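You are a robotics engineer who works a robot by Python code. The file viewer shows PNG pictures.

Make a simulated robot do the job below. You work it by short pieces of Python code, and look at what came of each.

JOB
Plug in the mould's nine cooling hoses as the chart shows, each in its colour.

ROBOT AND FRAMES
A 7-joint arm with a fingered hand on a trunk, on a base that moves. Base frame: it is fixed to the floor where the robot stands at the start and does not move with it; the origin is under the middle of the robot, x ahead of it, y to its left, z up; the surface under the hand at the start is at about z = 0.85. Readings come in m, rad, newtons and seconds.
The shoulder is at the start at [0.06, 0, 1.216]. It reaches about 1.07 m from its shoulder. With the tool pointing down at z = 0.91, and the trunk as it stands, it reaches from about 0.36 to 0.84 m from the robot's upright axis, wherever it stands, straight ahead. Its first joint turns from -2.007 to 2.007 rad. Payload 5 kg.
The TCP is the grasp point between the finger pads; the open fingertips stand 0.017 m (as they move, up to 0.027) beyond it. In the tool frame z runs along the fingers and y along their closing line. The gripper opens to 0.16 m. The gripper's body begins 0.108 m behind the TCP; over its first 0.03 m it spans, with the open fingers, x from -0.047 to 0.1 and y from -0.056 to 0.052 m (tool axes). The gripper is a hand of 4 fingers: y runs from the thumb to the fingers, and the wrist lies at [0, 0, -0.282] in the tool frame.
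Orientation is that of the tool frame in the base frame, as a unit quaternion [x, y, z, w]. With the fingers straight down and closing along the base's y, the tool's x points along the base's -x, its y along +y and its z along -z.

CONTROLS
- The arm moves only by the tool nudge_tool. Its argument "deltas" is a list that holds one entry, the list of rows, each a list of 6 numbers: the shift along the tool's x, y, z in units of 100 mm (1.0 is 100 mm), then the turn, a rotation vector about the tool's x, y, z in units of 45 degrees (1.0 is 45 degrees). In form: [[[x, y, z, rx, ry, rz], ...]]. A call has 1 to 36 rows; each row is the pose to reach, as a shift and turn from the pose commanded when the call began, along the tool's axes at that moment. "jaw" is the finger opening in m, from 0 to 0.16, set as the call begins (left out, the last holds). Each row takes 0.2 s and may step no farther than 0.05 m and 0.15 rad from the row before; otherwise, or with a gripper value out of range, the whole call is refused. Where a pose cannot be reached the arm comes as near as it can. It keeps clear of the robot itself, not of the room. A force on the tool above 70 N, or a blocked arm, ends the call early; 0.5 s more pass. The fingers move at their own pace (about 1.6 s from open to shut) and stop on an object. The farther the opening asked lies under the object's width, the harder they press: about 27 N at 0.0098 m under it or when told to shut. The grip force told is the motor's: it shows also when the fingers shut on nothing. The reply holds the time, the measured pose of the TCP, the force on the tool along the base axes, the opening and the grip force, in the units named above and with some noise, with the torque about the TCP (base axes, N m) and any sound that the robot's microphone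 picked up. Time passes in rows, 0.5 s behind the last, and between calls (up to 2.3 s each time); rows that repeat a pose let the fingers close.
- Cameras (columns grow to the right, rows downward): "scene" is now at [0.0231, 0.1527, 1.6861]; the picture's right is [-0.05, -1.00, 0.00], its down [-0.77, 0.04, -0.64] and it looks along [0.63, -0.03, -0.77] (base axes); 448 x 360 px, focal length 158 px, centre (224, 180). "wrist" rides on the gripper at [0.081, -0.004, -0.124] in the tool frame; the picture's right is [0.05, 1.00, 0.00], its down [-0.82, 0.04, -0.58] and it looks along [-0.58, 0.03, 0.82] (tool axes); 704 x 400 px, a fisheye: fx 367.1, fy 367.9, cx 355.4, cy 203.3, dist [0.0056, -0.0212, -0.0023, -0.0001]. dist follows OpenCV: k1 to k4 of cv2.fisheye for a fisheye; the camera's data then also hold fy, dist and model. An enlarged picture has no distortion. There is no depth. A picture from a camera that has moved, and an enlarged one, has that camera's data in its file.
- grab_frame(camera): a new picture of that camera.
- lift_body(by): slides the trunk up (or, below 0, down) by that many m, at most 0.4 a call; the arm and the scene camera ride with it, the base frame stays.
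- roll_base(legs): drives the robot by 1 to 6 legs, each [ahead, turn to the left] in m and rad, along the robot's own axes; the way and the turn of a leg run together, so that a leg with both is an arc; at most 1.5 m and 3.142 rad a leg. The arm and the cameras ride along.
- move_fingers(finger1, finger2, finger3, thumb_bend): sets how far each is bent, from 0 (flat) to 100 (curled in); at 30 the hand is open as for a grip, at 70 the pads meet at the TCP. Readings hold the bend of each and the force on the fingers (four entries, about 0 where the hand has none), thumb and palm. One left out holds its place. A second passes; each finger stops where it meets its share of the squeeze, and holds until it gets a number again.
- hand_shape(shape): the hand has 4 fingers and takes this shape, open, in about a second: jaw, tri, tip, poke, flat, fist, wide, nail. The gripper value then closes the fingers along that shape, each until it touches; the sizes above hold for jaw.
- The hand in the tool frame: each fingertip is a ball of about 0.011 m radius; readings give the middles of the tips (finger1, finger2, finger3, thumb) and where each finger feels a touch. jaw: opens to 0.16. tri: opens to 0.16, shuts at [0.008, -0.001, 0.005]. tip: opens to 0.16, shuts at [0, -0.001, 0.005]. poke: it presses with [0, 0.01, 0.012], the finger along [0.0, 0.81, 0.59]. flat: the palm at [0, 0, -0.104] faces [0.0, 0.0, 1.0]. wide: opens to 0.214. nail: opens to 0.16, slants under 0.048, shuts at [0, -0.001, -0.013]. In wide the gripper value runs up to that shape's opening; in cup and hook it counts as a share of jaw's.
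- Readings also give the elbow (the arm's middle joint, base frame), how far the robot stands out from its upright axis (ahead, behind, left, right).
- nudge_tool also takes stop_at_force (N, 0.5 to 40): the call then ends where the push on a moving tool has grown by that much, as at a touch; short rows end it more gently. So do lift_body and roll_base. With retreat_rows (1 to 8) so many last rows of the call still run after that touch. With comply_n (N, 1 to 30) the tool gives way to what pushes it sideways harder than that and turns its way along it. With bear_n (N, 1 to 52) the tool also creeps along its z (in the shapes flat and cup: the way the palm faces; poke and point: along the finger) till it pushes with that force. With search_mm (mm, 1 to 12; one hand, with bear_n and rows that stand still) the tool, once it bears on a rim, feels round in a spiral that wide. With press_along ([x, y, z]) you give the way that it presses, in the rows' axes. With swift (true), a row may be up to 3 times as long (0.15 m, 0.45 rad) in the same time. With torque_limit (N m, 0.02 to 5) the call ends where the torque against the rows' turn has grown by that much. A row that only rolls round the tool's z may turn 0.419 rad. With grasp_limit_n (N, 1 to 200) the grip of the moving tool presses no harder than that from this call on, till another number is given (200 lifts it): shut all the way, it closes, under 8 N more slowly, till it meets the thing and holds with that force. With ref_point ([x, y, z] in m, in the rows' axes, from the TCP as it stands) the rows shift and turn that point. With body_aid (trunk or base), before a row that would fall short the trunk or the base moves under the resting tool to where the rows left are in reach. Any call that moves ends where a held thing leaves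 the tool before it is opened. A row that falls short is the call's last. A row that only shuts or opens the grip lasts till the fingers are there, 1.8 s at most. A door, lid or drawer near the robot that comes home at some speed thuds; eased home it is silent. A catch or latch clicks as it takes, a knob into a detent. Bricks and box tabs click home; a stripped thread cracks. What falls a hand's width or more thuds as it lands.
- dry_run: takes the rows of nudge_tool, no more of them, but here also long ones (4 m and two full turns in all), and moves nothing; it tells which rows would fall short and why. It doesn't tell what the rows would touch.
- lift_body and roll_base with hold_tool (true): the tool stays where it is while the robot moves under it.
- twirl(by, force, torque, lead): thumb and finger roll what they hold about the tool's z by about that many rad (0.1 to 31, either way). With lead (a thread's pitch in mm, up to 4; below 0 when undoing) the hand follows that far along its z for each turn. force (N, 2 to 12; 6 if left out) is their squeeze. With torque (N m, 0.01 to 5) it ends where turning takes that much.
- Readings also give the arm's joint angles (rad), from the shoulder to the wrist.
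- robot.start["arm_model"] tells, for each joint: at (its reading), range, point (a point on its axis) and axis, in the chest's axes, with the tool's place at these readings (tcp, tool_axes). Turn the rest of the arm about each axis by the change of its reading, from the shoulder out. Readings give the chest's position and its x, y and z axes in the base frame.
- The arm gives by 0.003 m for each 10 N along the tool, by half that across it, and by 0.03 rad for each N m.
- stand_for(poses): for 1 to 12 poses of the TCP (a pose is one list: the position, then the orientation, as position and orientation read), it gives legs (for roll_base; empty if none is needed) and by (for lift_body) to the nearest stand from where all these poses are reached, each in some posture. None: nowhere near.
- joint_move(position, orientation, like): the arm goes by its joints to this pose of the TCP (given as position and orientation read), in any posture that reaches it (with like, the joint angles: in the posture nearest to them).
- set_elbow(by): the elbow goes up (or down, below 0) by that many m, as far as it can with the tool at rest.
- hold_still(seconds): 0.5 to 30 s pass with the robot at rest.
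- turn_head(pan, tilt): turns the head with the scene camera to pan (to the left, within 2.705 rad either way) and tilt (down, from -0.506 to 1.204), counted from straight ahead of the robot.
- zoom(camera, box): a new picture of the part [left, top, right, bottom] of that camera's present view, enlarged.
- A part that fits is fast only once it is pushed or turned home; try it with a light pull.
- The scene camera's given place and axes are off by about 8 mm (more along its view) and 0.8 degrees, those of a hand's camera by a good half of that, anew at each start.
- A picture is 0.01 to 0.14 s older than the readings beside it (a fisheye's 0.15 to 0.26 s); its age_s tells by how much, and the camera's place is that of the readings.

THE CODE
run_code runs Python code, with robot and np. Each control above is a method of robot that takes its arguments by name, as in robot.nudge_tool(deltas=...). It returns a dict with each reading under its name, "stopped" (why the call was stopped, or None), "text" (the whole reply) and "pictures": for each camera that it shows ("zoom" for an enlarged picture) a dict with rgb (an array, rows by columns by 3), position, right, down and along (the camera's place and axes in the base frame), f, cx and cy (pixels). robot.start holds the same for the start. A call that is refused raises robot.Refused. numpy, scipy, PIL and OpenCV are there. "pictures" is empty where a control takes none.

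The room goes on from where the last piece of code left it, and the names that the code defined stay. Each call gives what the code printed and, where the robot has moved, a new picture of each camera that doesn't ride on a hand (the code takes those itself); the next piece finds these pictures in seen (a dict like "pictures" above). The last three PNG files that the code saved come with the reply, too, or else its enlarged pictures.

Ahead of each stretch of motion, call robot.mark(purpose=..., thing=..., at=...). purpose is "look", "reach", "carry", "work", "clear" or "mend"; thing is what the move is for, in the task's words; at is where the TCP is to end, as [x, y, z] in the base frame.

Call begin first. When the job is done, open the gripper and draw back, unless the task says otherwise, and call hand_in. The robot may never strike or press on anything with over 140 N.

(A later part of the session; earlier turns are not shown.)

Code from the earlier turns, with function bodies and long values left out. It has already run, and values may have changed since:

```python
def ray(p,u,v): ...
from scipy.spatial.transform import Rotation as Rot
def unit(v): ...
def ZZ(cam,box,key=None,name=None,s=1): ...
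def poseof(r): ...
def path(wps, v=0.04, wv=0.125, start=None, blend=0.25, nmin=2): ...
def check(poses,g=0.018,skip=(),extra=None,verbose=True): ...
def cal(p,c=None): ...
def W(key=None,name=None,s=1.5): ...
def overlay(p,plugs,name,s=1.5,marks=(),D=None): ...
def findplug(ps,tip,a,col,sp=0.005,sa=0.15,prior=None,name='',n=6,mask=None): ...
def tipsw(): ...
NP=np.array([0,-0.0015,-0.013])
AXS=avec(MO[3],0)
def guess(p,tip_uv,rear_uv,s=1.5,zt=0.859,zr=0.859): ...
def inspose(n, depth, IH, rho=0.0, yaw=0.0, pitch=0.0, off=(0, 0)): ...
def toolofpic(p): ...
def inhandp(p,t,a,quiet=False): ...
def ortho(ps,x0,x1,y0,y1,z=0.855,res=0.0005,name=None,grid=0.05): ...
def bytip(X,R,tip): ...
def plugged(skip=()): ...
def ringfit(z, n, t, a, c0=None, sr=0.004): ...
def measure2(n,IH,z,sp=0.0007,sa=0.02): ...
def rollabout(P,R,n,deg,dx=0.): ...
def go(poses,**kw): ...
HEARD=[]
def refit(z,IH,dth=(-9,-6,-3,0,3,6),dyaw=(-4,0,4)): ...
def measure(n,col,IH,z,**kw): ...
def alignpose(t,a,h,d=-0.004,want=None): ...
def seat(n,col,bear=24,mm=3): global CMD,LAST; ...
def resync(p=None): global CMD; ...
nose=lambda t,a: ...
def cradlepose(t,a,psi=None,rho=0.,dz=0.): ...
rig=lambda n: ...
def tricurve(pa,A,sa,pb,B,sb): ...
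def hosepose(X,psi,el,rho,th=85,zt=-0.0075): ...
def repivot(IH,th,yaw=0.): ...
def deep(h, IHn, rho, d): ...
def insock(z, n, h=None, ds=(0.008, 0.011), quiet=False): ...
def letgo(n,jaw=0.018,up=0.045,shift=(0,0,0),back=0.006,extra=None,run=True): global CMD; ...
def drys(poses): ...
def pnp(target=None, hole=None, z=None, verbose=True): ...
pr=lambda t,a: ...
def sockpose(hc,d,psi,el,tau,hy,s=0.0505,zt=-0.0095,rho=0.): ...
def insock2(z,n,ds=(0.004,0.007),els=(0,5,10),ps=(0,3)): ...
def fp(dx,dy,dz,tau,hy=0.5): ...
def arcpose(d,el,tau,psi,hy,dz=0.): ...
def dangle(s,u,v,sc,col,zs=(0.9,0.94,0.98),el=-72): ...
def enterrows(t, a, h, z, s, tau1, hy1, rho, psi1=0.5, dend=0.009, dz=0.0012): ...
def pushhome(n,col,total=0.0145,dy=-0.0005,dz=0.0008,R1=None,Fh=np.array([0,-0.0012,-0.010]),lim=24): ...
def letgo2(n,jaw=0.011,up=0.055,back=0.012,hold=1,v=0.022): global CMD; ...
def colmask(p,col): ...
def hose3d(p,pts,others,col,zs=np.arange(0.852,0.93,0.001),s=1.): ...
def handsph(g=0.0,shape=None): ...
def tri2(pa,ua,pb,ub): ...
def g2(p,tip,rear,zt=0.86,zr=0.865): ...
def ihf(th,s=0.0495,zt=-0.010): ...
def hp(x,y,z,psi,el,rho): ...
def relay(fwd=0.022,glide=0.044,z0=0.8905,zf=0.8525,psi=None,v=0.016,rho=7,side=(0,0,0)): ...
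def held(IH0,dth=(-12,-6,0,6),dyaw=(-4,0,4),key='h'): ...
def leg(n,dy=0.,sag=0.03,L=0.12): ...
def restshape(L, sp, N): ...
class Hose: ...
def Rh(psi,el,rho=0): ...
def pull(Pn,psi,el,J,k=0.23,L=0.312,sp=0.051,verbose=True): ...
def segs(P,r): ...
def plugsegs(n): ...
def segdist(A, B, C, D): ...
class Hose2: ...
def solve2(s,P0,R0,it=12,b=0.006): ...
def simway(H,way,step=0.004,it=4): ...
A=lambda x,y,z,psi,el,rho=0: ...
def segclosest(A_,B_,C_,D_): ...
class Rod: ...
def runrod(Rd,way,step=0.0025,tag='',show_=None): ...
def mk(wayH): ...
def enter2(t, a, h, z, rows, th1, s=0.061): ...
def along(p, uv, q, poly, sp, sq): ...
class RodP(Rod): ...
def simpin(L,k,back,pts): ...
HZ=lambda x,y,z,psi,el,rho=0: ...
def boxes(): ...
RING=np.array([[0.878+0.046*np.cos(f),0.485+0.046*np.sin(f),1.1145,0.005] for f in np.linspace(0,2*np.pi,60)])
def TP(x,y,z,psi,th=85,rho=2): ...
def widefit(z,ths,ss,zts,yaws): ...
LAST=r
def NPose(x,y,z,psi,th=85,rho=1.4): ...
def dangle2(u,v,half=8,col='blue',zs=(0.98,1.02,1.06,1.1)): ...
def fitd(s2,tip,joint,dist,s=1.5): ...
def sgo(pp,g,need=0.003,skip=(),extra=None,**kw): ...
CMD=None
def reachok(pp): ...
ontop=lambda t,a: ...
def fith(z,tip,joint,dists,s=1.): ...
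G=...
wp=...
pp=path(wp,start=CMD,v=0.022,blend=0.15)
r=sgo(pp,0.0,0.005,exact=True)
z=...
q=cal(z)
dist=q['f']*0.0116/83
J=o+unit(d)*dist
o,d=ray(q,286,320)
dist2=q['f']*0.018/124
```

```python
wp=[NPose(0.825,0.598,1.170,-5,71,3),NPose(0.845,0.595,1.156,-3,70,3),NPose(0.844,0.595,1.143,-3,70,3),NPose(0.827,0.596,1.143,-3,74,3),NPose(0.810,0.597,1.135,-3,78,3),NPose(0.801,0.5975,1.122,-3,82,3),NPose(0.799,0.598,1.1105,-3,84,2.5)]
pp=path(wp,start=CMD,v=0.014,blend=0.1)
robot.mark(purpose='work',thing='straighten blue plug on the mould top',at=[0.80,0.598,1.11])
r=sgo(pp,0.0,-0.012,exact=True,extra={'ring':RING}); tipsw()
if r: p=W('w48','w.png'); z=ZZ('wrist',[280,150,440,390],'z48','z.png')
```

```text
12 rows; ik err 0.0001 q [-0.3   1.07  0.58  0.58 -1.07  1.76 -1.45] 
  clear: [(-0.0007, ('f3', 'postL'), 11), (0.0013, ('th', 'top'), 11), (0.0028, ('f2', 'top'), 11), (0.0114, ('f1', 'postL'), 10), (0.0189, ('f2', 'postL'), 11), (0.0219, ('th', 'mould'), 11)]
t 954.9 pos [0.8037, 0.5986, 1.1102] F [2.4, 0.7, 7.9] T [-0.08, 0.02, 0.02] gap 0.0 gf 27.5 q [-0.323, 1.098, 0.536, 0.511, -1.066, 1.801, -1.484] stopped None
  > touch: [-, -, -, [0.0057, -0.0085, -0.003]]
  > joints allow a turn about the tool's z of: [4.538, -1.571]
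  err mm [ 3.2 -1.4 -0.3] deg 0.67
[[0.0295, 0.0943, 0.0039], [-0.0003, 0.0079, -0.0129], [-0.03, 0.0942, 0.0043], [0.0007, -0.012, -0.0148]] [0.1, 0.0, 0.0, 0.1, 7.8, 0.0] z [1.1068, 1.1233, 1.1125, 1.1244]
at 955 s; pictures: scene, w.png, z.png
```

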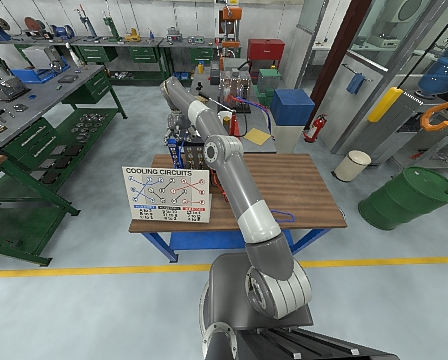

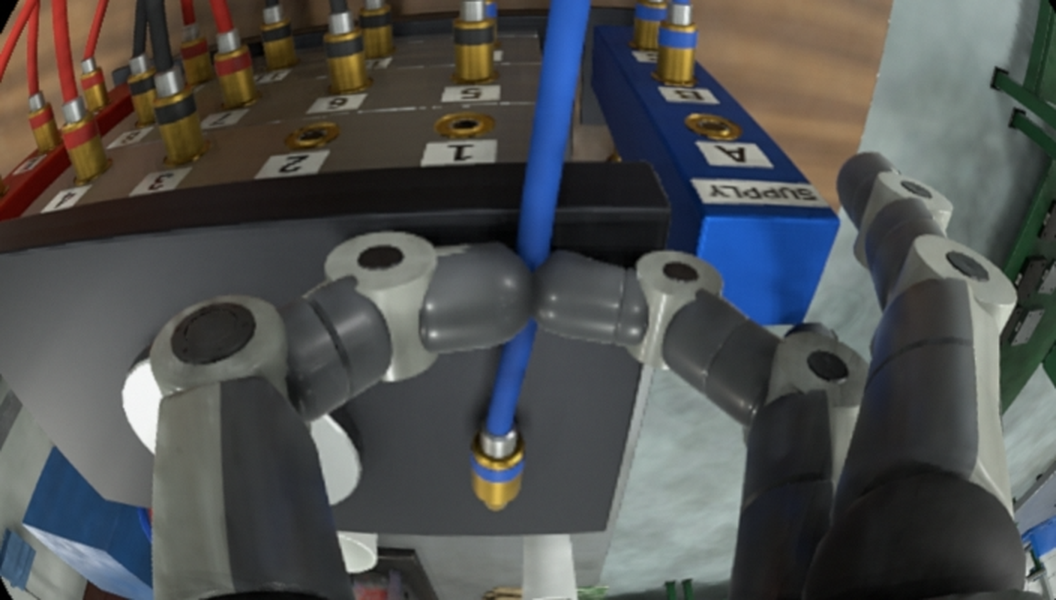

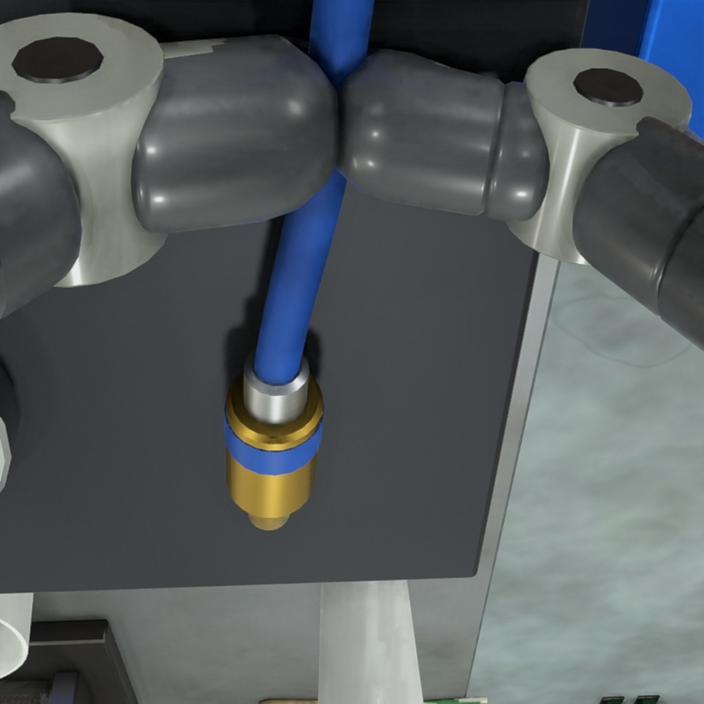

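```python
robot.mark(purpose='reach',thing='blue plug, just behind its ferrule',at=[0.81,0.597,1.11])
P0,R0=CMD; r=go([(P0,R0),(P0+[0.002,-0.0003,0],R0),(P0+[0.005,-0.0007,-0.0005],R0)],jaw=0.0058,exact=True); tipsw()
p=W('w49','w.png'); z=ZZ('wrist',[280,150,440,390],'z49','z.png')
```

```text
t 957.3 pos [0.8074, 0.5962, 1.1088] F [-2.2, 0.5, 6.4] T [-0.1, 0.0, -0.06] gap 0.008 gf 7.4 q [-0.333, 1.119, 0.525, 0.468, -1.072, 1.822, -1.508] stopped None
  > touch: [-, [0.006, 0.0062, -0.0024], -, [0.004, -0.0143, -0.0039]]
  > joints allow a turn about the tool's z of: [4.538, -1.396]
  err mm [ 1.9 -3.1 -1.2] deg 0.77
[[0.0304, 0.1189, -0.0094], [-0.0003, 0.013, -0.0136], [-0.0298, 0.1196, -0.0098], [-0.0001, -0.0147, -0.0158]] [0.0, 0.3, 0.0, 0.1, 5.4, 0.0] z [1.1193, 1.1228, 1.1258, 1.124]
at 957 s; pictures: scene, w.png, z.png
```

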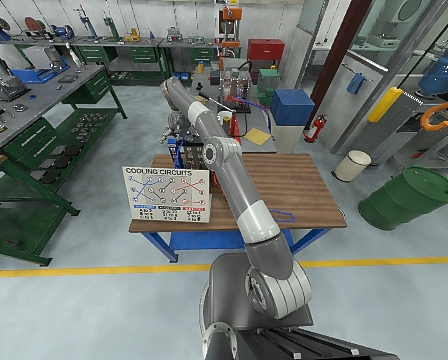

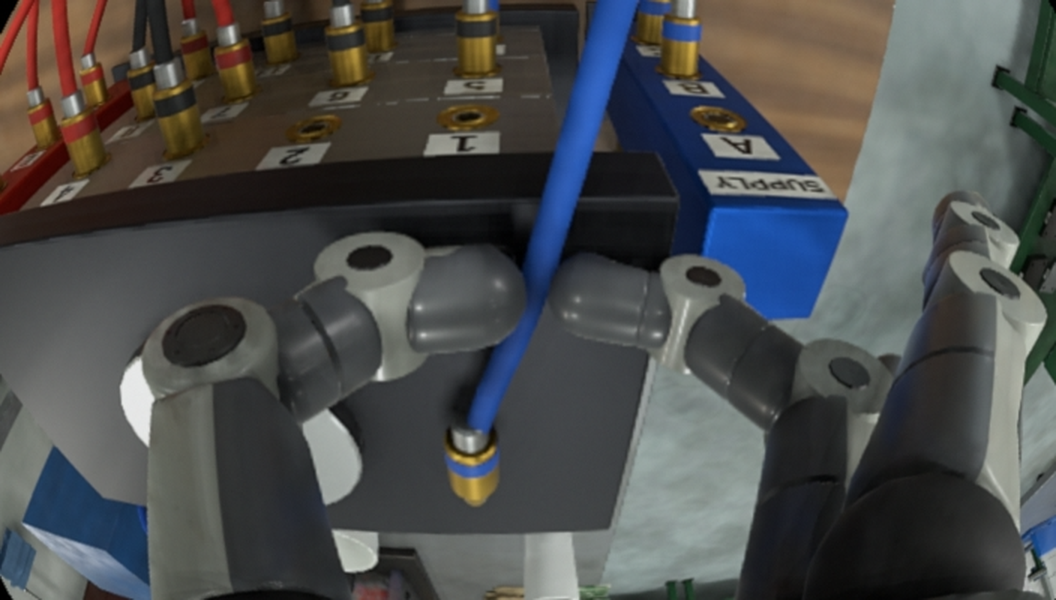

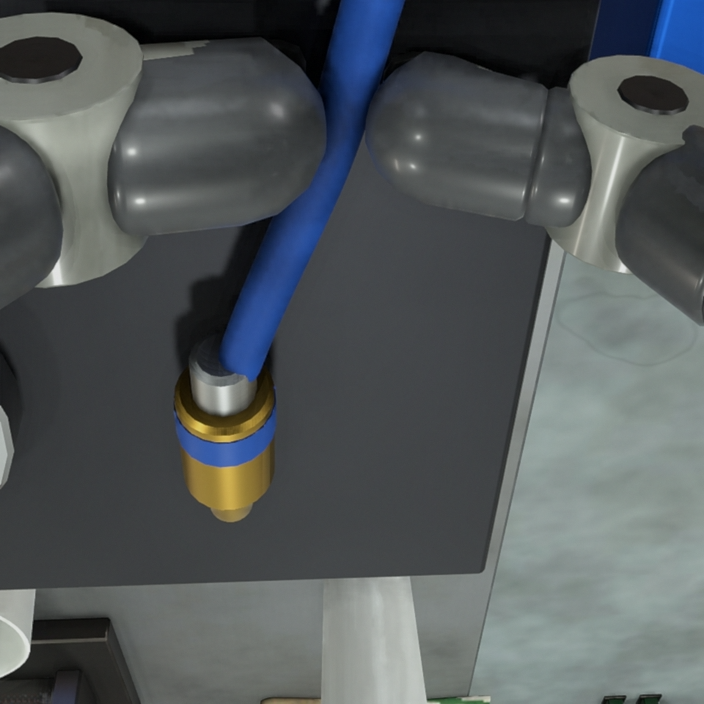

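```python
p=W('w50','w.png'); z=ZZ('wrist',[280,150,440,390],'z50')
t0,a0=guess(p,(474,497),(470,430),zt=1.12,zr=1.12); t1,a1=findplug([z],t0,a0,'blue',name='top',prior=ontop); inhandp(z,t1,a1); overlay(z,[(t1,a1)],'o.png',1); print('joint',t1-a1*0.052)
ortho([p],0.74,0.94,0.50,0.70,z=1.116,res=0.0003,name='b.png',grid=0.02)
```

```text
len 0.04496976467207442
top tip [0.91   0.5726 1.1197] psi -2.9 el -0.5 inl (113, 392)
  in hand: s 0.1054 off [-0.0002 -0.0168  0.0003] theta 83.7 yaw 0.8 tip [-0.105  -0.0168 -0.0011]
joint [0.8581 0.5753 1.1201]
at 957 s; pictures: w.png, o.png, b.png
```

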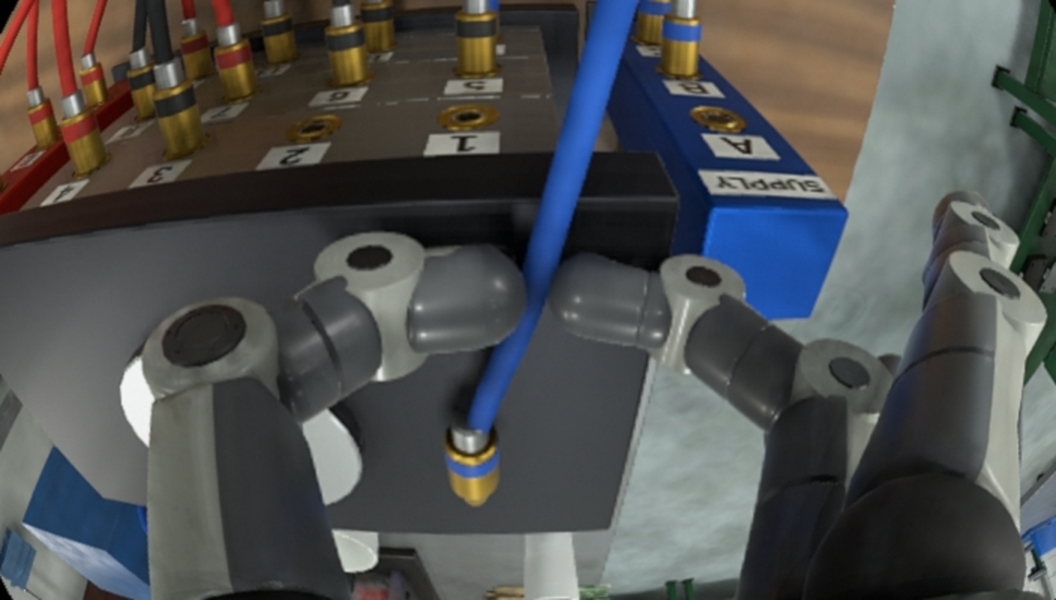

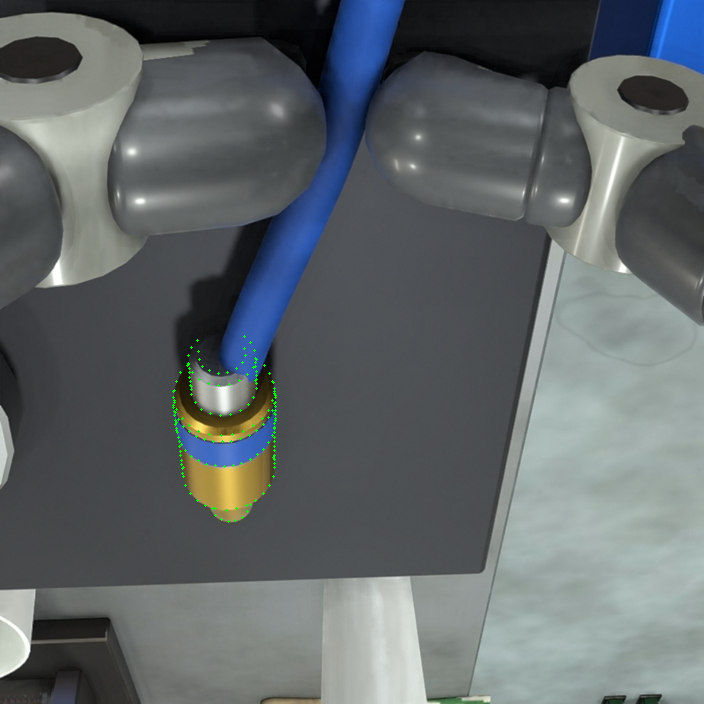

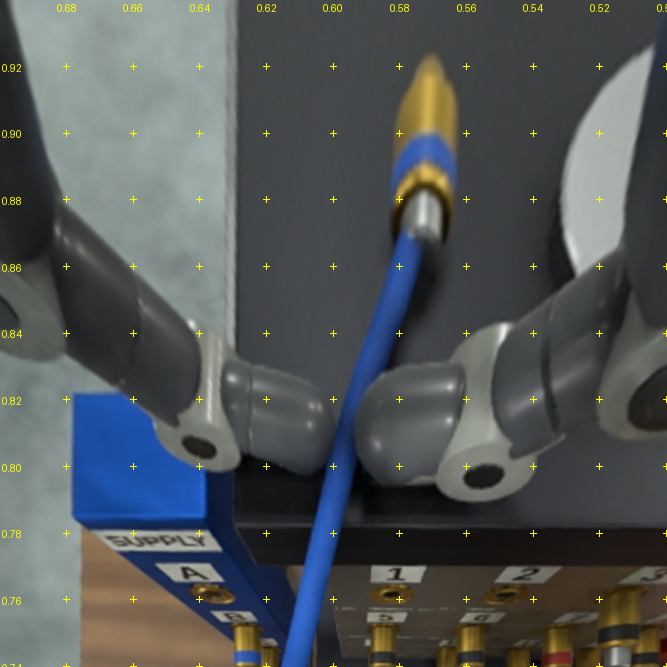

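```python
P0,R0=CMD; c=P0+R0@NP
pp=[NPose(c[0]+0.001,c[1],P0[2],-5,83.5,2.5),NPose(c[0]+0.006,c[1]-0.002,P0[2],-7,82.5,2.5),NPose(c[0]+0.013,c[1]-0.005,P0[2],-8,81.5,2.5)]
r=sgo(pp,0.009,-0.02,jaw=0.009,exact=True); tipsw()
p=W('w51','w.png'); z=ZZ('wrist',[280,150,440,390],'z51','z.png')
```

```text
3 rows; ik err 0.0001 q [-0.32  1.1   0.53  0.52 -1.06  1.74 -1.38] 
  clear: [(-0.0088, ('f1', 'postL'), 2), (-0.0007, ('f3', 'postL'), 0), (0.0005, ('th', 'top'), 1), (0.0024, ('f2', 'top'), 0), (0.0174, ('f2', 'postL'), 0), (0.0211, ('th', 'mould'), 1)]
t 958.5 pos [0.8205, 0.5932, 1.1106] F [-2.0, 2.2, 7.8] T [-0.08, 0.04, -0.02] gap 0.0094 gf 0.0 q [-0.335, 1.121, 0.51, 0.463, -1.073, 1.782, -1.408] stopped None
  > touch: [-, [0.0059, 0.0067, -0.0029], -, [0.0071, -0.0158, -0.0044]]
  > joints allow a turn about the tool's z of: [4.538, -1.571]
  err mm [ 1.3 -0.9  0.6] deg 0.69
[[0.0303, 0.1251, -0.0153], [0.0, 0.0149, -0.0126], [-0.0297, 0.1246, -0.0149], [0.0006, -0.0166, -0.0153]] [0.0, 2.7, 0.1, 0.1, 5.6, 0.0] z [1.1263, 1.1236, 1.1344, 1.125]
at 959 s; pictures: scene, w.png, z.png
```

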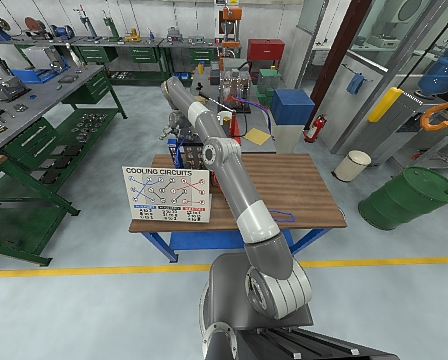

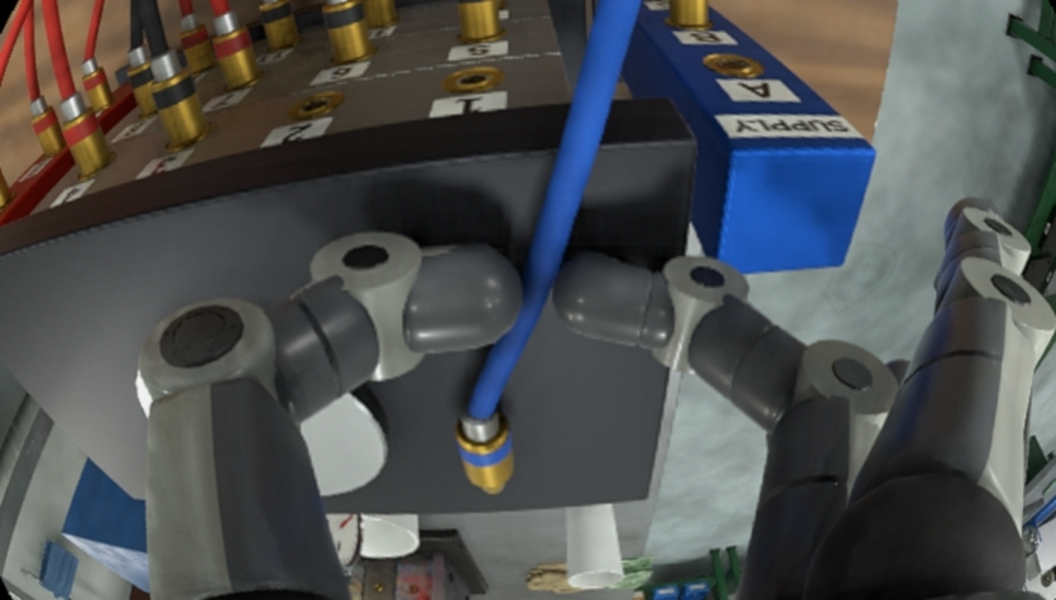

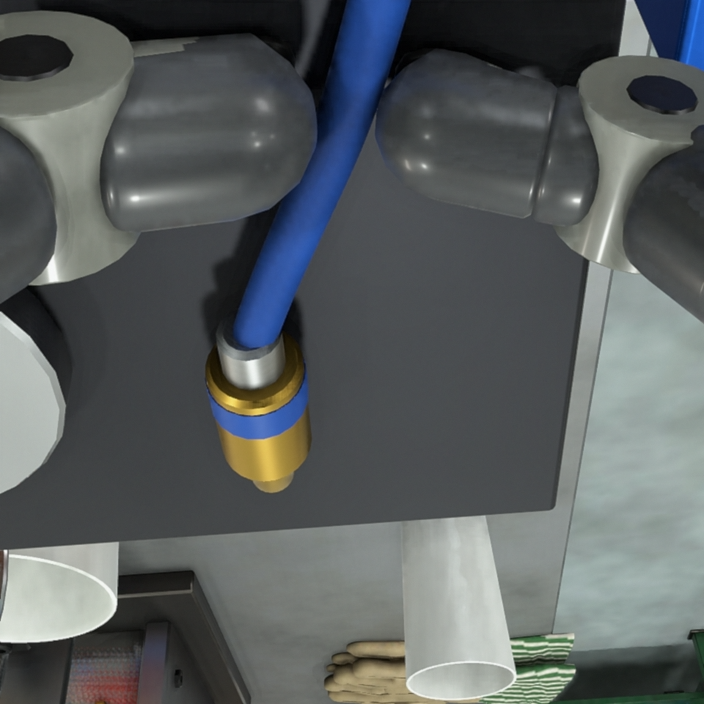

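```python
P0,R0=CMD
r=go([(P0,R0)]*2,jaw=0,exact=True,quiet=True)
pp=[NPose(0.814,0.596,1.1135,-9,82,2.5),NPose(0.806,0.600,1.1145,-10,83,2.5),NPose(0.798,0.604,1.1135,-12,84,2.5),NPose(0.795,0.6055,1.1105,-13,84,2.5)]
r=sgo(pp,0.0,-0.02,exact=True); tipsw()
P0,R0=CMD; r=go([(P0,R0),(P0+[0.002,-0.0006,0],R0),(P0+[0.007,-0.002,-0.0005],R0)],jaw=0.009,exact=True)
p=W('w52','w.png'); z=ZZ('wrist',[280,150,440,390],'z52')
ortho([p],0.74,0.94,0.50,0.70,z=1.118,res=0.0003,name='b.png',grid=0.02)
```

```text
4 rows; ik err 0.0001 q [-0.34  1.08  0.52  0.55 -1.05  1.77 -1.28] 
  clear: [(-0.005, ('f1', 'postL'), 0), (0.0004, ('f3', 'postL'), 3), (0.0013, ('th', 'top'), 3), (0.0028, ('f2', 'top'), 3), (0.017, ('f2', 'postL'), 3), (0.0221, ('th', 'mould'), 3)]
t 961.4 pos [0.8014, 0.6053, 1.1095] F [0.8, -2.9, 7.4] T [-0.1, 0.0, -0.01] gap 0.0007 gf 27.0 q [-0.356, 1.108, 0.497, 0.483, -1.066, 1.826, -1.321] stopped None
  > touch: [-, -, -, [0.0039, -0.0116, -0.0027]]
  > joints allow a turn about the tool's z of: [4.363, -1.571]
  err mm [ 4.6 -1.9 -1. ] deg 0.88
[[0.0306, 0.0938, 0.0051], [-0.0005, 0.0096, -0.0125], [-0.0308, 0.0941, 0.0049], [-0.0002, -0.0116, -0.0154]] [0.0, 0.1, 0.0, 0.0, 7.7, 0.1] z [1.1042, 1.1223, 1.1106, 1.1245]
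t 963.6 pos [0.8052, 0.6037, 1.1104] F [-1.6, 0.4, 7.1] T [-0.13, 0.07, 0.01] gap 0.0106 gf 6.8 q [-0.374, 1.145, 0.478, 0.403, -1.077, 1.869, -1.365] stopped None
  > touch: [-, [-0.0002, 0.0069, -0.0109], -, [0.0006, -0.0124, -0.0078]]
  > joints allow a turn about the tool's z of: [4.363, -1.571]
  err mm [ 1.4 -1.5  0.4] deg 0.84
at 964 s; pictures: scene, w.png, b.png
```

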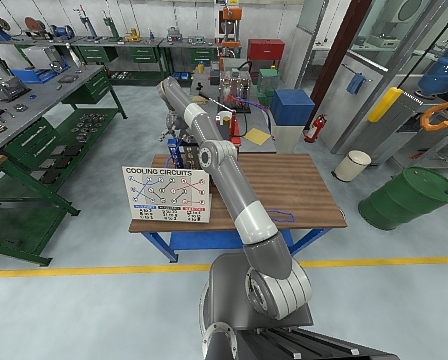

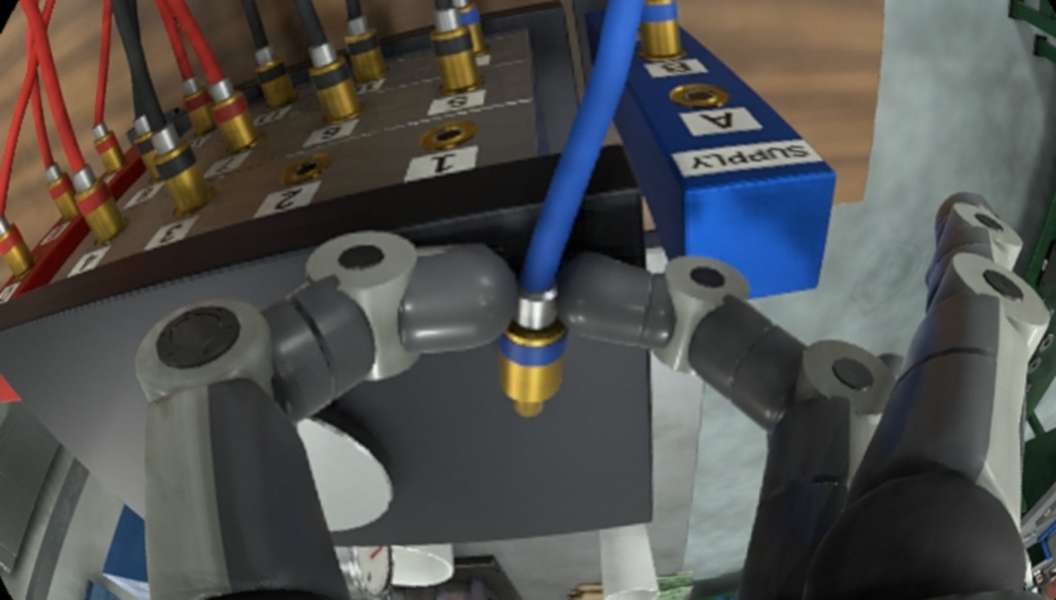

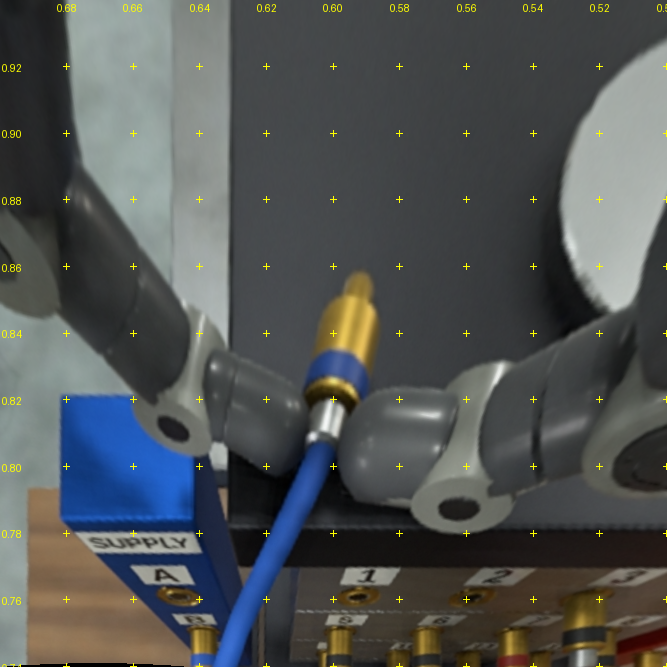

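```python
t0,a0=guess(p,(528,408),(537,293),zt=1.12,zr=1.12); t1,a1=findplug([z],t0,a0,'blue',name='top',prior=ontop); inhandp(z,t1,a1); overlay(z,[(t1,a1)],'o.png',1)
```

```text
len 0.04666900517767376
top tip [0.8516 0.593  1.1202] psi -12.6 el -2.8 inl (97, 465)
  in hand: s 0.0494 off [0.0001 0.0016 0.0007] theta 81.4 yaw 0.8 tip [-0.0487  0.0008 -0.0049]
at 964 s; pictures: o.png
```

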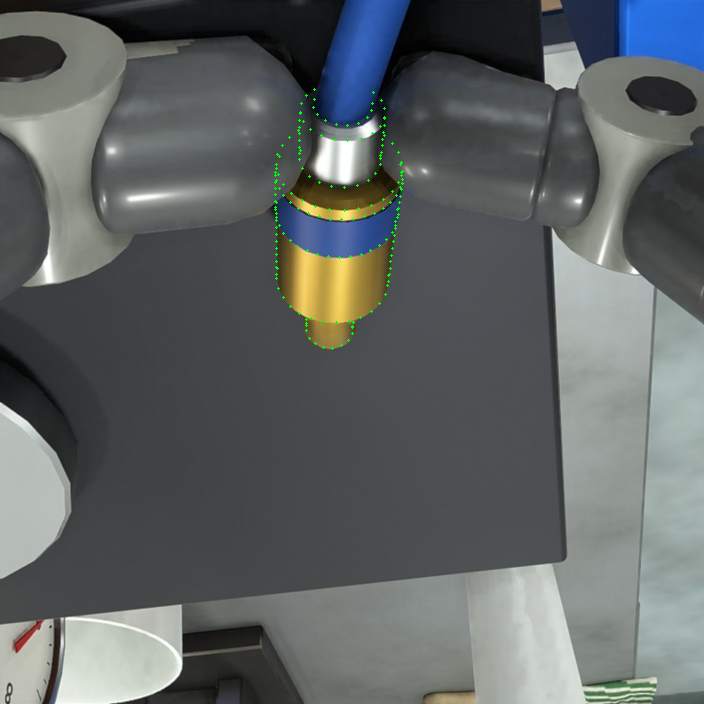

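```python
P0,R0=CMD
r=go([(P0,R0)]*3,jaw=0.002,exact=True,grasp_limit_n=9); tipsw()
r=go([(P0,R0)]*3,jaw=0.002,exact=True,grasp_limit_n=200); tipsw()
z,t,a,IH=held(ihf(81,0.0494,-0.012))
```

```text
t 964.3 pos [0.8053, 0.6035, 1.1103] F [-3.8, 0.5, 7.1] T [-0.11, 0.06, 0.0] gap 0.0101 gf 9.0 q [-0.374, 1.143, 0.478, 0.403, -1.079, 1.869, -1.365] stopped None
  > mean force: [-2.35, 0.15, 7.28]
  > touch: [-, [-0.0006, 0.0068, -0.0102], -, [0.0011, -0.0115, -0.0094]]
  > joints allow a turn about the tool's z of: [4.363, -1.571]
  err mm [ 1.5 -1.7  0.3] deg 0.84
[[0.0293, 0.0991, 0.0032], [-0.0003, 0.0139, -0.0129], [-0.03, 0.0988, 0.003], [-0.0002, -0.0151, -0.0162]] [0.1, 7.5, 0.0, 0.1, 10.9, 0.1] z [1.1073, 1.1236, 1.1135, 1.1259]
t 965.2 pos [0.8065, 0.6015, 1.1078] F [-2.9, -0.4, 6.8] T [-0.08, 0.03, -0.04] gap 0.0086 gf 26.6 q [-0.374, 1.145, 0.478, 0.405, -1.079, 1.868, -1.365] stopped None
  > mean force: [-2.32, -0.55, 6.27]
  > touch: [-, [-0.0015, 0.0064, -0.0146], -, [0.0, -0.0066, -0.0126]]
  > joints allow a turn about the tool's z of: [4.363, -1.571]
  err mm [ 2.7 -3.7 -2.2] deg 0.93
[[0.03, 0.0962, 0.0039], [-0.0003, 0.0139, -0.0129], [-0.0299, 0.0955, 0.004], [-0.0001, -0.0154, -0.0159]] [0.3, 19.4, 0.1, 0.0, 24.6, 0.0] z [1.1038, 1.1211, 1.1097, 1.1232]
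held tip [0.8517 0.5933 1.1199] psi -12.9 el -3.1 inl 75
  in hand: s 0.0492 off [-0.0001  0.0022 -0.0005] theta 81.0 yaw 0.5 tip [-0.0486  0.0011 -0.0058]
at 965 s; pictures: scene, o.png
```

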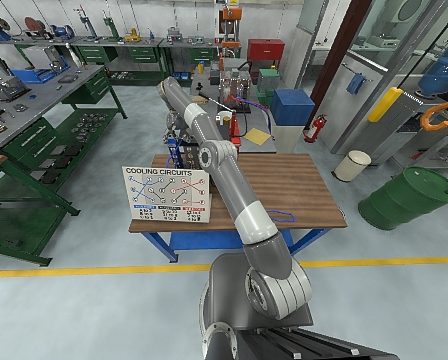

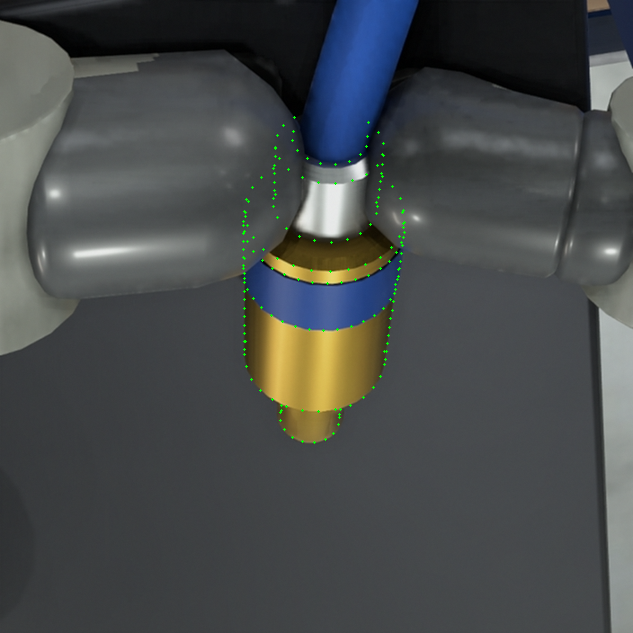

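```python
robot.mark(purpose='carry',thing='blue plug to 1',at=[0.73,0.576,1.025])
P0,R0=CMD
pp=path([(P0+[-0.002,0,0.010],R0),(P0+[-0.02,0.0,0.024],R0)],start=CMD,v=0.011,blend=0.1)
r=go(pp,exact=True); tipsw(); z,t,a,IH=held(IH)
G=inspose('1',-0.020,ihf(78,0.0492,-0.013),0,0,0); print(G[0])
wp=[NPose(0.735,0.595,1.135,-6,81,2),NPose(0.718,0.582,1.10,-2,82,1),NPose(0.722,0.577,1.05,0,80,0),G]
pp=path(wp,start=CMD,v=0.018,blend=0.15); check(pp,0.008,extra=plugged())
```

```text
t 966.6 pos [0.7881, 0.6052, 1.1294] F [-1.4, 0.4, -0.3] T [-0.01, 0.0, -0.01] gap 0.0074 gf 27.0 q [-0.339, 1.035, 0.501, 0.578, -1.045, 1.806, -1.286] stopped None
  > touch: [-, [-0.0011, 0.0073, -0.013], -, [-0.0016, -0.0047, -0.015]]
  > joints allow a turn about the tool's z of: [4.363, -1.745]
  err mm [ 4.3 -0.  -4.6] deg 0.78
[[0.0301, 0.0953, 0.0036], [-0.0003, 0.0139, -0.0129], [-0.0299, 0.0955, 0.004], [-0.0007, -0.0139, -0.0161]] [0.0, 18.7, 0.0, 0.1, 18.7, 0.1] z [1.1258, 1.1427, 1.1315, 1.145]
held tip [0.8343 0.5949 1.1396] psi -12.9 el -4.2 inl 74
  in hand: s 0.0495 off [0.0001 0.0025 0.0004] theta 80.0 yaw 0.3 tip [-0.0487  0.0012 -0.004 ]
[0.729  0.5761 1.0214]
11 rows; ik err 0.0001 q [-0.14  0.82  0.6   1.35 -0.98  1.15 -0.97] 
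  clear: [(0.0218, ('cam', 'chart'), 10), (0.0231, ('f3', 'postL'), 0), (0.0273, ('f3', 'top'), 10), (0.0277, ('f2', 'top'), 0), (0.0279, ('th', 'top'), 0), (0.0308, ('f1', 'postL'), 0)]
at 967 s; pictures: scene, o.png
```

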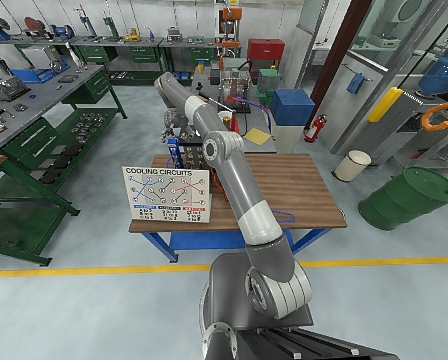

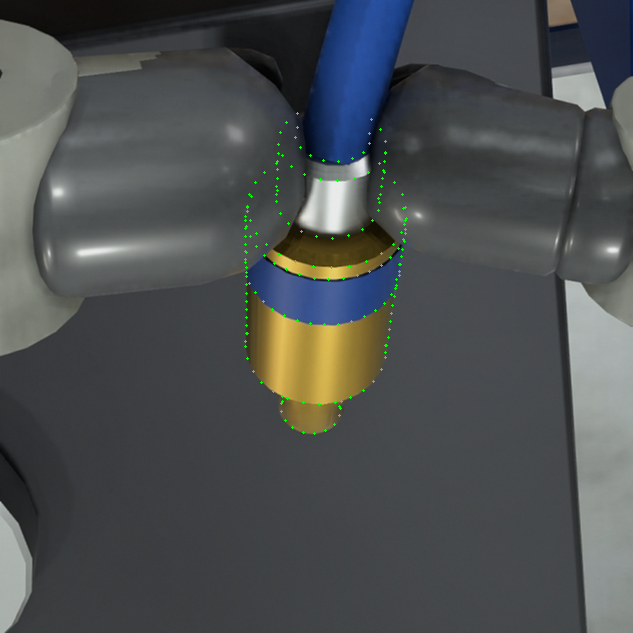

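```python
r=sgo(pp,0.008,0.005,exact=True); tipsw()
p=W('w53','w.png'); z=ZZ('wrist',[280,150,430,330]); ZLAST=z; t,a,h,IH=measure('1','blue',IH,z,dth=(-12,-8,-4,0,4))
```

```text
11 rows; ik err 0.0001 q [-0.14  0.82  0.6   1.35 -0.98  1.15 -0.97] 
  clear: [(0.0218, ('cam', 'chart'), 10), (0.0231, ('f3', 'postL'), 0), (0.0273, ('f3', 'top'), 10), (0.0277, ('f2', 'top'), 0), (0.0279, ('th', 'top'), 0), (0.0308, ('f1', 'postL'), 0)]
t 969.3 pos [0.7315, 0.5749, 1.0181] F [0.2, 0.7, -0.7] T [0.03, 0.03, -0.03] gap 0.006 gf 26.6 q [-0.147, 0.841, 0.6, 1.325, -0.986, 1.169, -0.981] stopped None
  > touch: [-, [-0.0016, 0.006, -0.0133], -, [-0.0015, -0.0052, -0.014]]
  > joints allow a turn about the tool's z of: [5.411, -2.094]
  err mm [ 2.5 -1.2 -3.3] deg 0.99
[[0.0301, 0.0953, 0.0036], [-0.0001, 0.0127, -0.0123], [-0.0299, 0.0955, 0.004], [-0.0001, -0.0151, -0.0147]] [0.0, 18.3, 0.1, 0.0, 18.9, 0.0] z [1.0078, 1.0301, 1.0192, 1.0327]
held tip [0.7773 0.5751 1.0298] psi -0.4 el 0.7 inl 57
  in hand: s 0.0491 off [0.0001 0.0022 0.0004] theta 79.4 yaw 0.3 tip [-0.0482  0.0009 -0.0036]
  hole off [-0.7 -0.5] ring [-0.6 -0.6] r 5.1 sc 0.74  tip-hole mm [-18.1  -0.1  -3.9]
at 969 s; pictures: scene, w.png, o.png
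```

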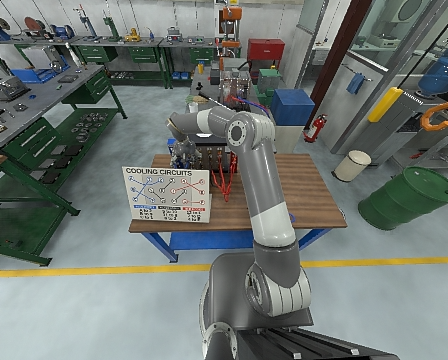

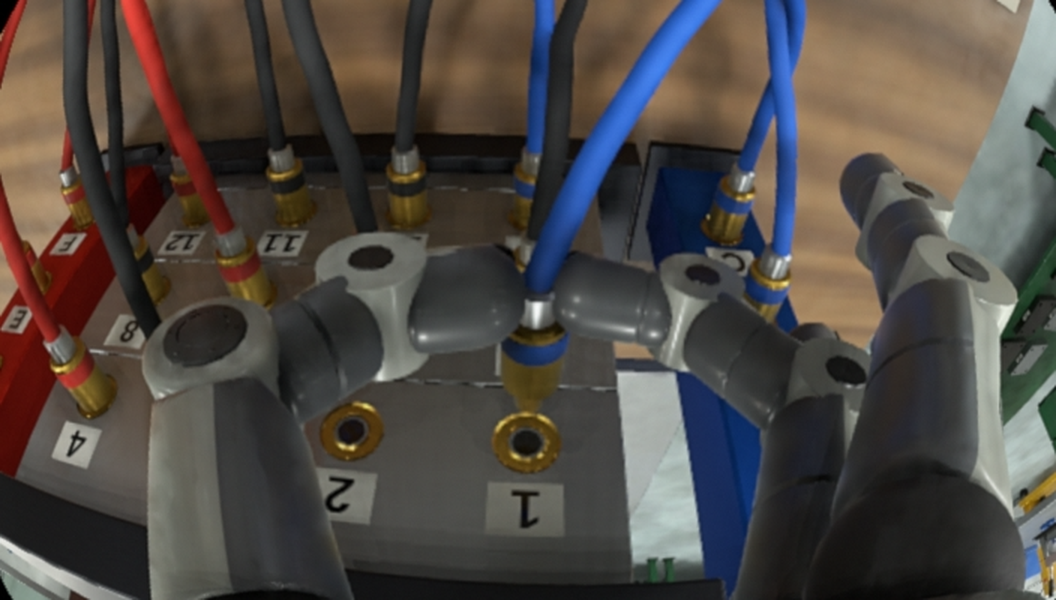

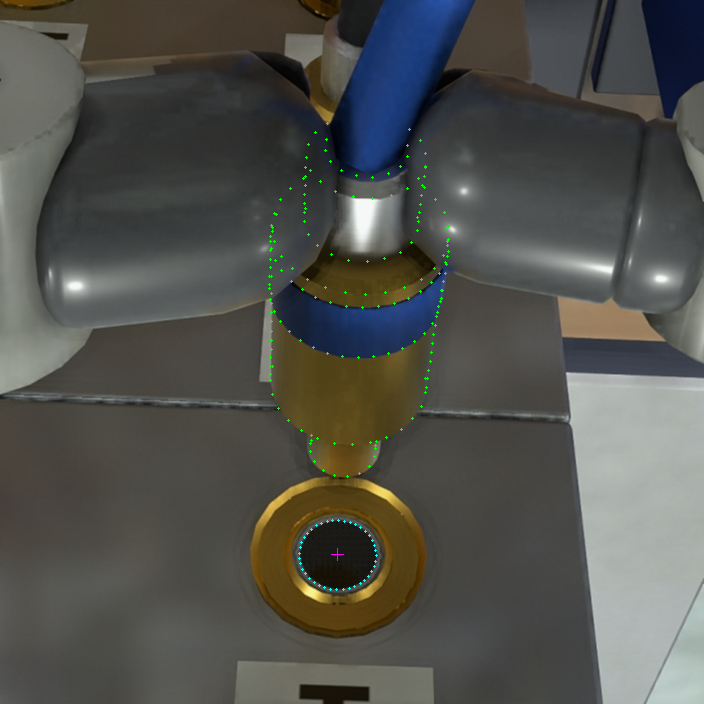

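```python
def enter3(t,a,h,z,rows,th1,s=0.061,yaw=0.,roll=0.):
    Pp,Rp=toolofpic(z); DC=CMD[0]-Pp; P0,R0=alignpose(t,a,h,0.); Fh=Rp.T@(t-a*s-Pp); th0=np.degrees(np.arccos((Rp.T@a)[2])); out=[]; y=np.cross([0,0,1],AXS)
    for d,f,g in rows:
        w=(-y*np.radians(th0-th1)+np.array([0,0,np.radians(yaw)]))*f; R=Rot.from_rotvec(w).as_matrix()@Rot.from_rotvec(AXS*np.radians(roll)*f).as_matrix()@R0; a_=Rot.from_rotvec(w*g).as_matrix()@AXS
        out.append((h+AXS*d-a_*s-R@Fh+DC,R))
    return out
for th1,yw in((76,0),(74,3),(73,4)):
    print(th1,yw); check(enter3(t,a,h,z,[(0.0135,1,0)],th1,0.049,yw),0.008,extra=plugged())
robot.mark(purpose='work',thing='blue plug into 1',at=[0.762,0.576,1.021])
pp=enter3(t,a,h,z,[(-0.013,0.1,1),(-0.007,0.22,1),(-0.003,0.35,1)],73.5,0.049,4)
r=sgo(pp,0.008,0.001,exact=True)
z=ZZ('wrist',[280,150,430,330]); ZLAST=z; t,a,h,IH=measure('1','blue',IH,z,dth=(-3,0,3))
```

```text
76 0
1 rows; ik err 0.0000 q [-0.16  0.86  0.59  1.27 -1.01  1.15 -1.  ] 
  clear: [(-0.0042, ('f3', 'postL'), 0), (-0.0001, ('f3', 'top'), 0), (0.0214, ('th', 'top'), 0), (0.0215, ('f3', 'mould'), 0), (0.0241, ('f2', 'top'), 0), (0.0255, ('th', 'mould'), 0)]
74 3
1 rows; ik err 0.0000 q [-0.14  0.84  0.6   1.31 -1.02  1.09 -0.99] 
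  clear: [(0.0004, ('f3', 'postL'), 0), (0.0046, ('f3', 'top'), 0), (0.0195, ('th', 'top'), 0), (0.0236, ('th', 'mould'), 0), (0.0258, ('f3', 'mould'), 0), (0.0277, ('f1', 'pB'), 0)]
73 4
1 rows; ik err 0.0000 q [-0.14  0.83  0.6   1.34 -1.03  1.06 -0.98] 
  clear: [(0.0019, ('f3', 'postL'), 0), (0.0065, ('f3', 'top'), 0), (0.0191, ('th', 'top'), 0), (0.023, ('th', 'mould'), 0), (0.0275, ('f3', 'mould'), 0), (0.0276, ('f1', 'pB'), 0)]
3 rows; ik err 0.0001 q [-0.14  0.84  0.61  1.32 -0.99  1.14 -1.01] 
  clear: [(0.0148, ('f3', 'postL'), 2), (0.0151, ('f3', 'top'), 2), (0.0284, ('cam', 'chart'), 0), (0.0332, ('f3', 'pB'), 2), (0.0335, ('f3', 'mould'), 2), (0.0351, ('f1', 'pB'), 2)]
t 970.2 pos [0.7471, 0.5734, 1.0209] F [-1.7, 0.7, -0.6] T [0.01, 0.05, -0.01] gap 0.006 gf 27.7 q [-0.147, 0.857, 0.597, 1.29, -0.995, 1.164, -1.023] stopped None
  > touch: [-, [-0.0014, 0.0057, -0.0131], -, [-0.0009, -0.0052, -0.0131]]
  > joints allow a turn about the tool's z of: [5.411, -1.92]
  err mm [ 2.5 -1.6 -3.3] deg 0.96
held tip [0.7927 0.5757 1.0342] psi 1.2 el 2.3 inl 54
  in hand: s 0.0496 off [0.0002 0.0021 0.0008] theta 79.7 yaw 0.3 tip [-0.0486  0.0009 -0.0033]
  hole off [0.5 1.5] ring [0.4 0.6] r 5.2 sc -0.23  tip-hole mm [-2.8 -0.6 -0.6]
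at 970 s; pictures: scene, o.png
```

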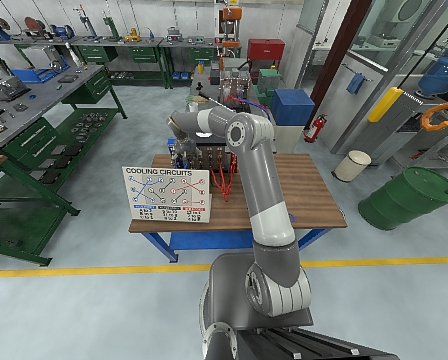

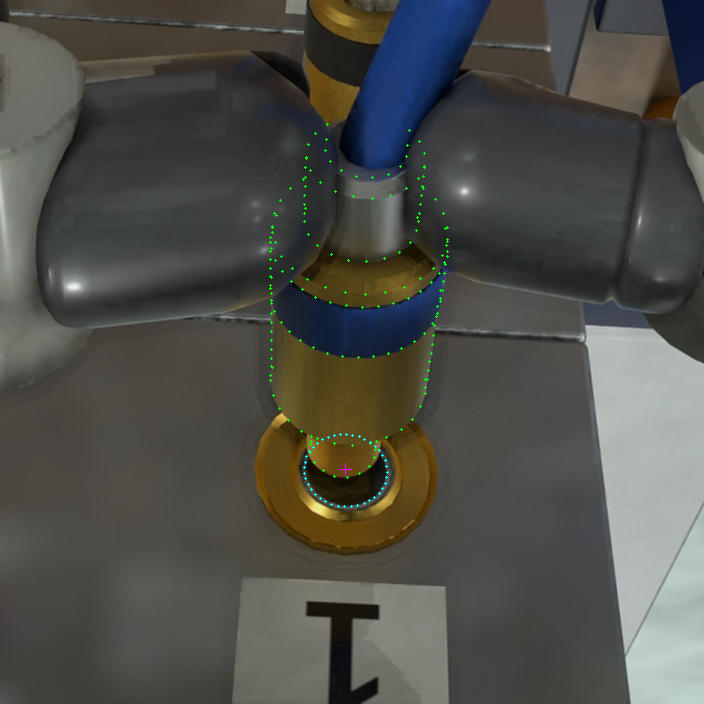

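```python
pp=enter3(t,a,h+[0,-0.0003,-0.0003],z,[(-0.001,0.42,1),(0.0015,0.52,1),(0.004,0.68,0.65),(0.007,0.86,0.35),(0.0095,1,0.2)],73.5,0.0495,4)
r=sgo(pp,0.008,-0.002,exact=True,stop_at_force=13); tipsw()
z=ZZ('wrist',[280,150,430,330]); ZLAST=z; t,a,h=insock2(z,'1')
```

```text
5 rows; ik err 0.0001 q [-0.14  0.83  0.6   1.35 -1.02  1.06 -0.99] 
  clear: [(0.0061, ('f3', 'postL'), 4), (0.0098, ('f3', 'top'), 4), (0.0229, ('th', 'top'), 4), (0.027, ('th', 'mould'), 4), (0.0292, ('f1', 'pB'), 4), (0.03, ('f3', 'mould'), 4)]
t 971.6 pos [0.7582, 0.574, 1.0226] F [-5.3, -1.6, -1.5] T [0.03, -0.01, -0.07] gap 0.0059 gf 26.7 q [-0.145, 0.838, 0.586, 1.333, -1.025, 1.07, -0.986] stopped None
  > touch: [-, [0.0, 0.0067, -0.0126], -, [-0.0019, -0.0061, -0.0139]]
  > joints allow a turn about the tool's z of: [5.236, -2.094]
  err mm [ 0.4 -2.  -3.1] deg 0.91
[[0.0301, 0.0953, 0.0036], [-0.0001, 0.0127, -0.0123], [-0.0299, 0.0955, 0.004], [-0.0001, -0.0151, -0.0147]] [0.1, 18.0, 0.0, 0.0, 21.8, 0.0] z [1.0092, 1.0342, 1.0262, 1.0369]
  hole off [-1.2  0.8]
  depth 6.9 psi 1.3 el 2.0 inl 56
  depth 6.9 psi 1.3 el 2.0 inl 55
  depth 6.9 psi 1.3 el 2.0 inl 55
  in hand: s 0.0487 off [-0.      0.002   0.0002] theta 75.2 yaw -2.2 tip [-0.0471 -0.0014 -0.0003]
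at 972 s; pictures: scene, o.png
```

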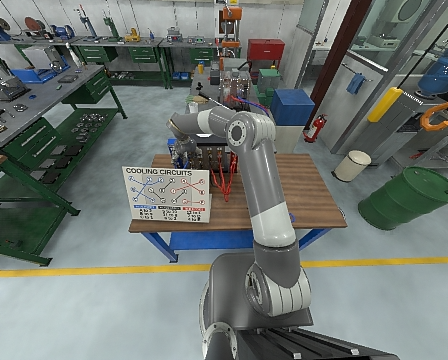

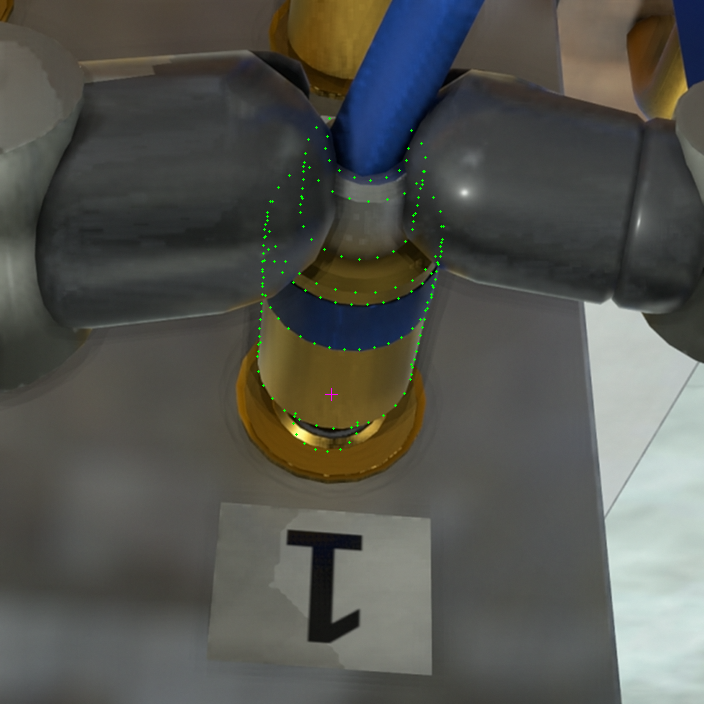

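```python
ok=pushhome('1','blue',total=0.014,dy=0.0005,dz=0.001); print(ok,HEARD[-2:])
z=ZZ('wrist',[280,150,430,330]); ZLAST=z; t,a,h=insock2(z,'1',ds=(0.010,0.013))
```

```text
t 972.9 pos [0.765, 0.5746, 1.021] F [-23.1, -5.8, -1.8] T [0.02, -0.18, 0.52] gap 0.0062 gf 27.4 q [-0.147, 0.86, 0.586, 1.293, -1.023, 1.087, -1.03] stopped None
  > touch: [-, [0.0002, 0.0057, -0.0132], [-0.0373, 0.0943, 0.006], [-0.0042, -0.0067, -0.0121]]
  > joints allow a turn about the tool's z of: [5.236, -1.92]
  > heard: snap
  err mm [-6.8 -1.8 -5.7] deg 0.82
[[0.0301, 0.0953, 0.0036], [-0.0001, 0.0127, -0.0123], [-0.0299, 0.0955, 0.004], [-0.0001, -0.0151, -0.0147]] [0.1, 17.9, 8.3, 0.1, 29.0, 0.1] z [1.0077, 1.0326, 1.0245, 1.0353]
True [(934.5, 'heard: snap'), (972.9, 'heard: snap')]
  hole off [ 0.8 -0.4]
  depth 13.2 psi 1.8 el 1.1 inl 53
  depth 13.2 psi 1.8 el 1.1 inl 53
  depth 7.5 psi 2.2 el 5.8 inl 28
  in hand: s 0.0487 off [-0.      0.002   0.0003] theta 74.4 yaw -2.6 tip [-0.0469 -0.0018  0.0003]
at 973 s; pictures: scene, o.png
```

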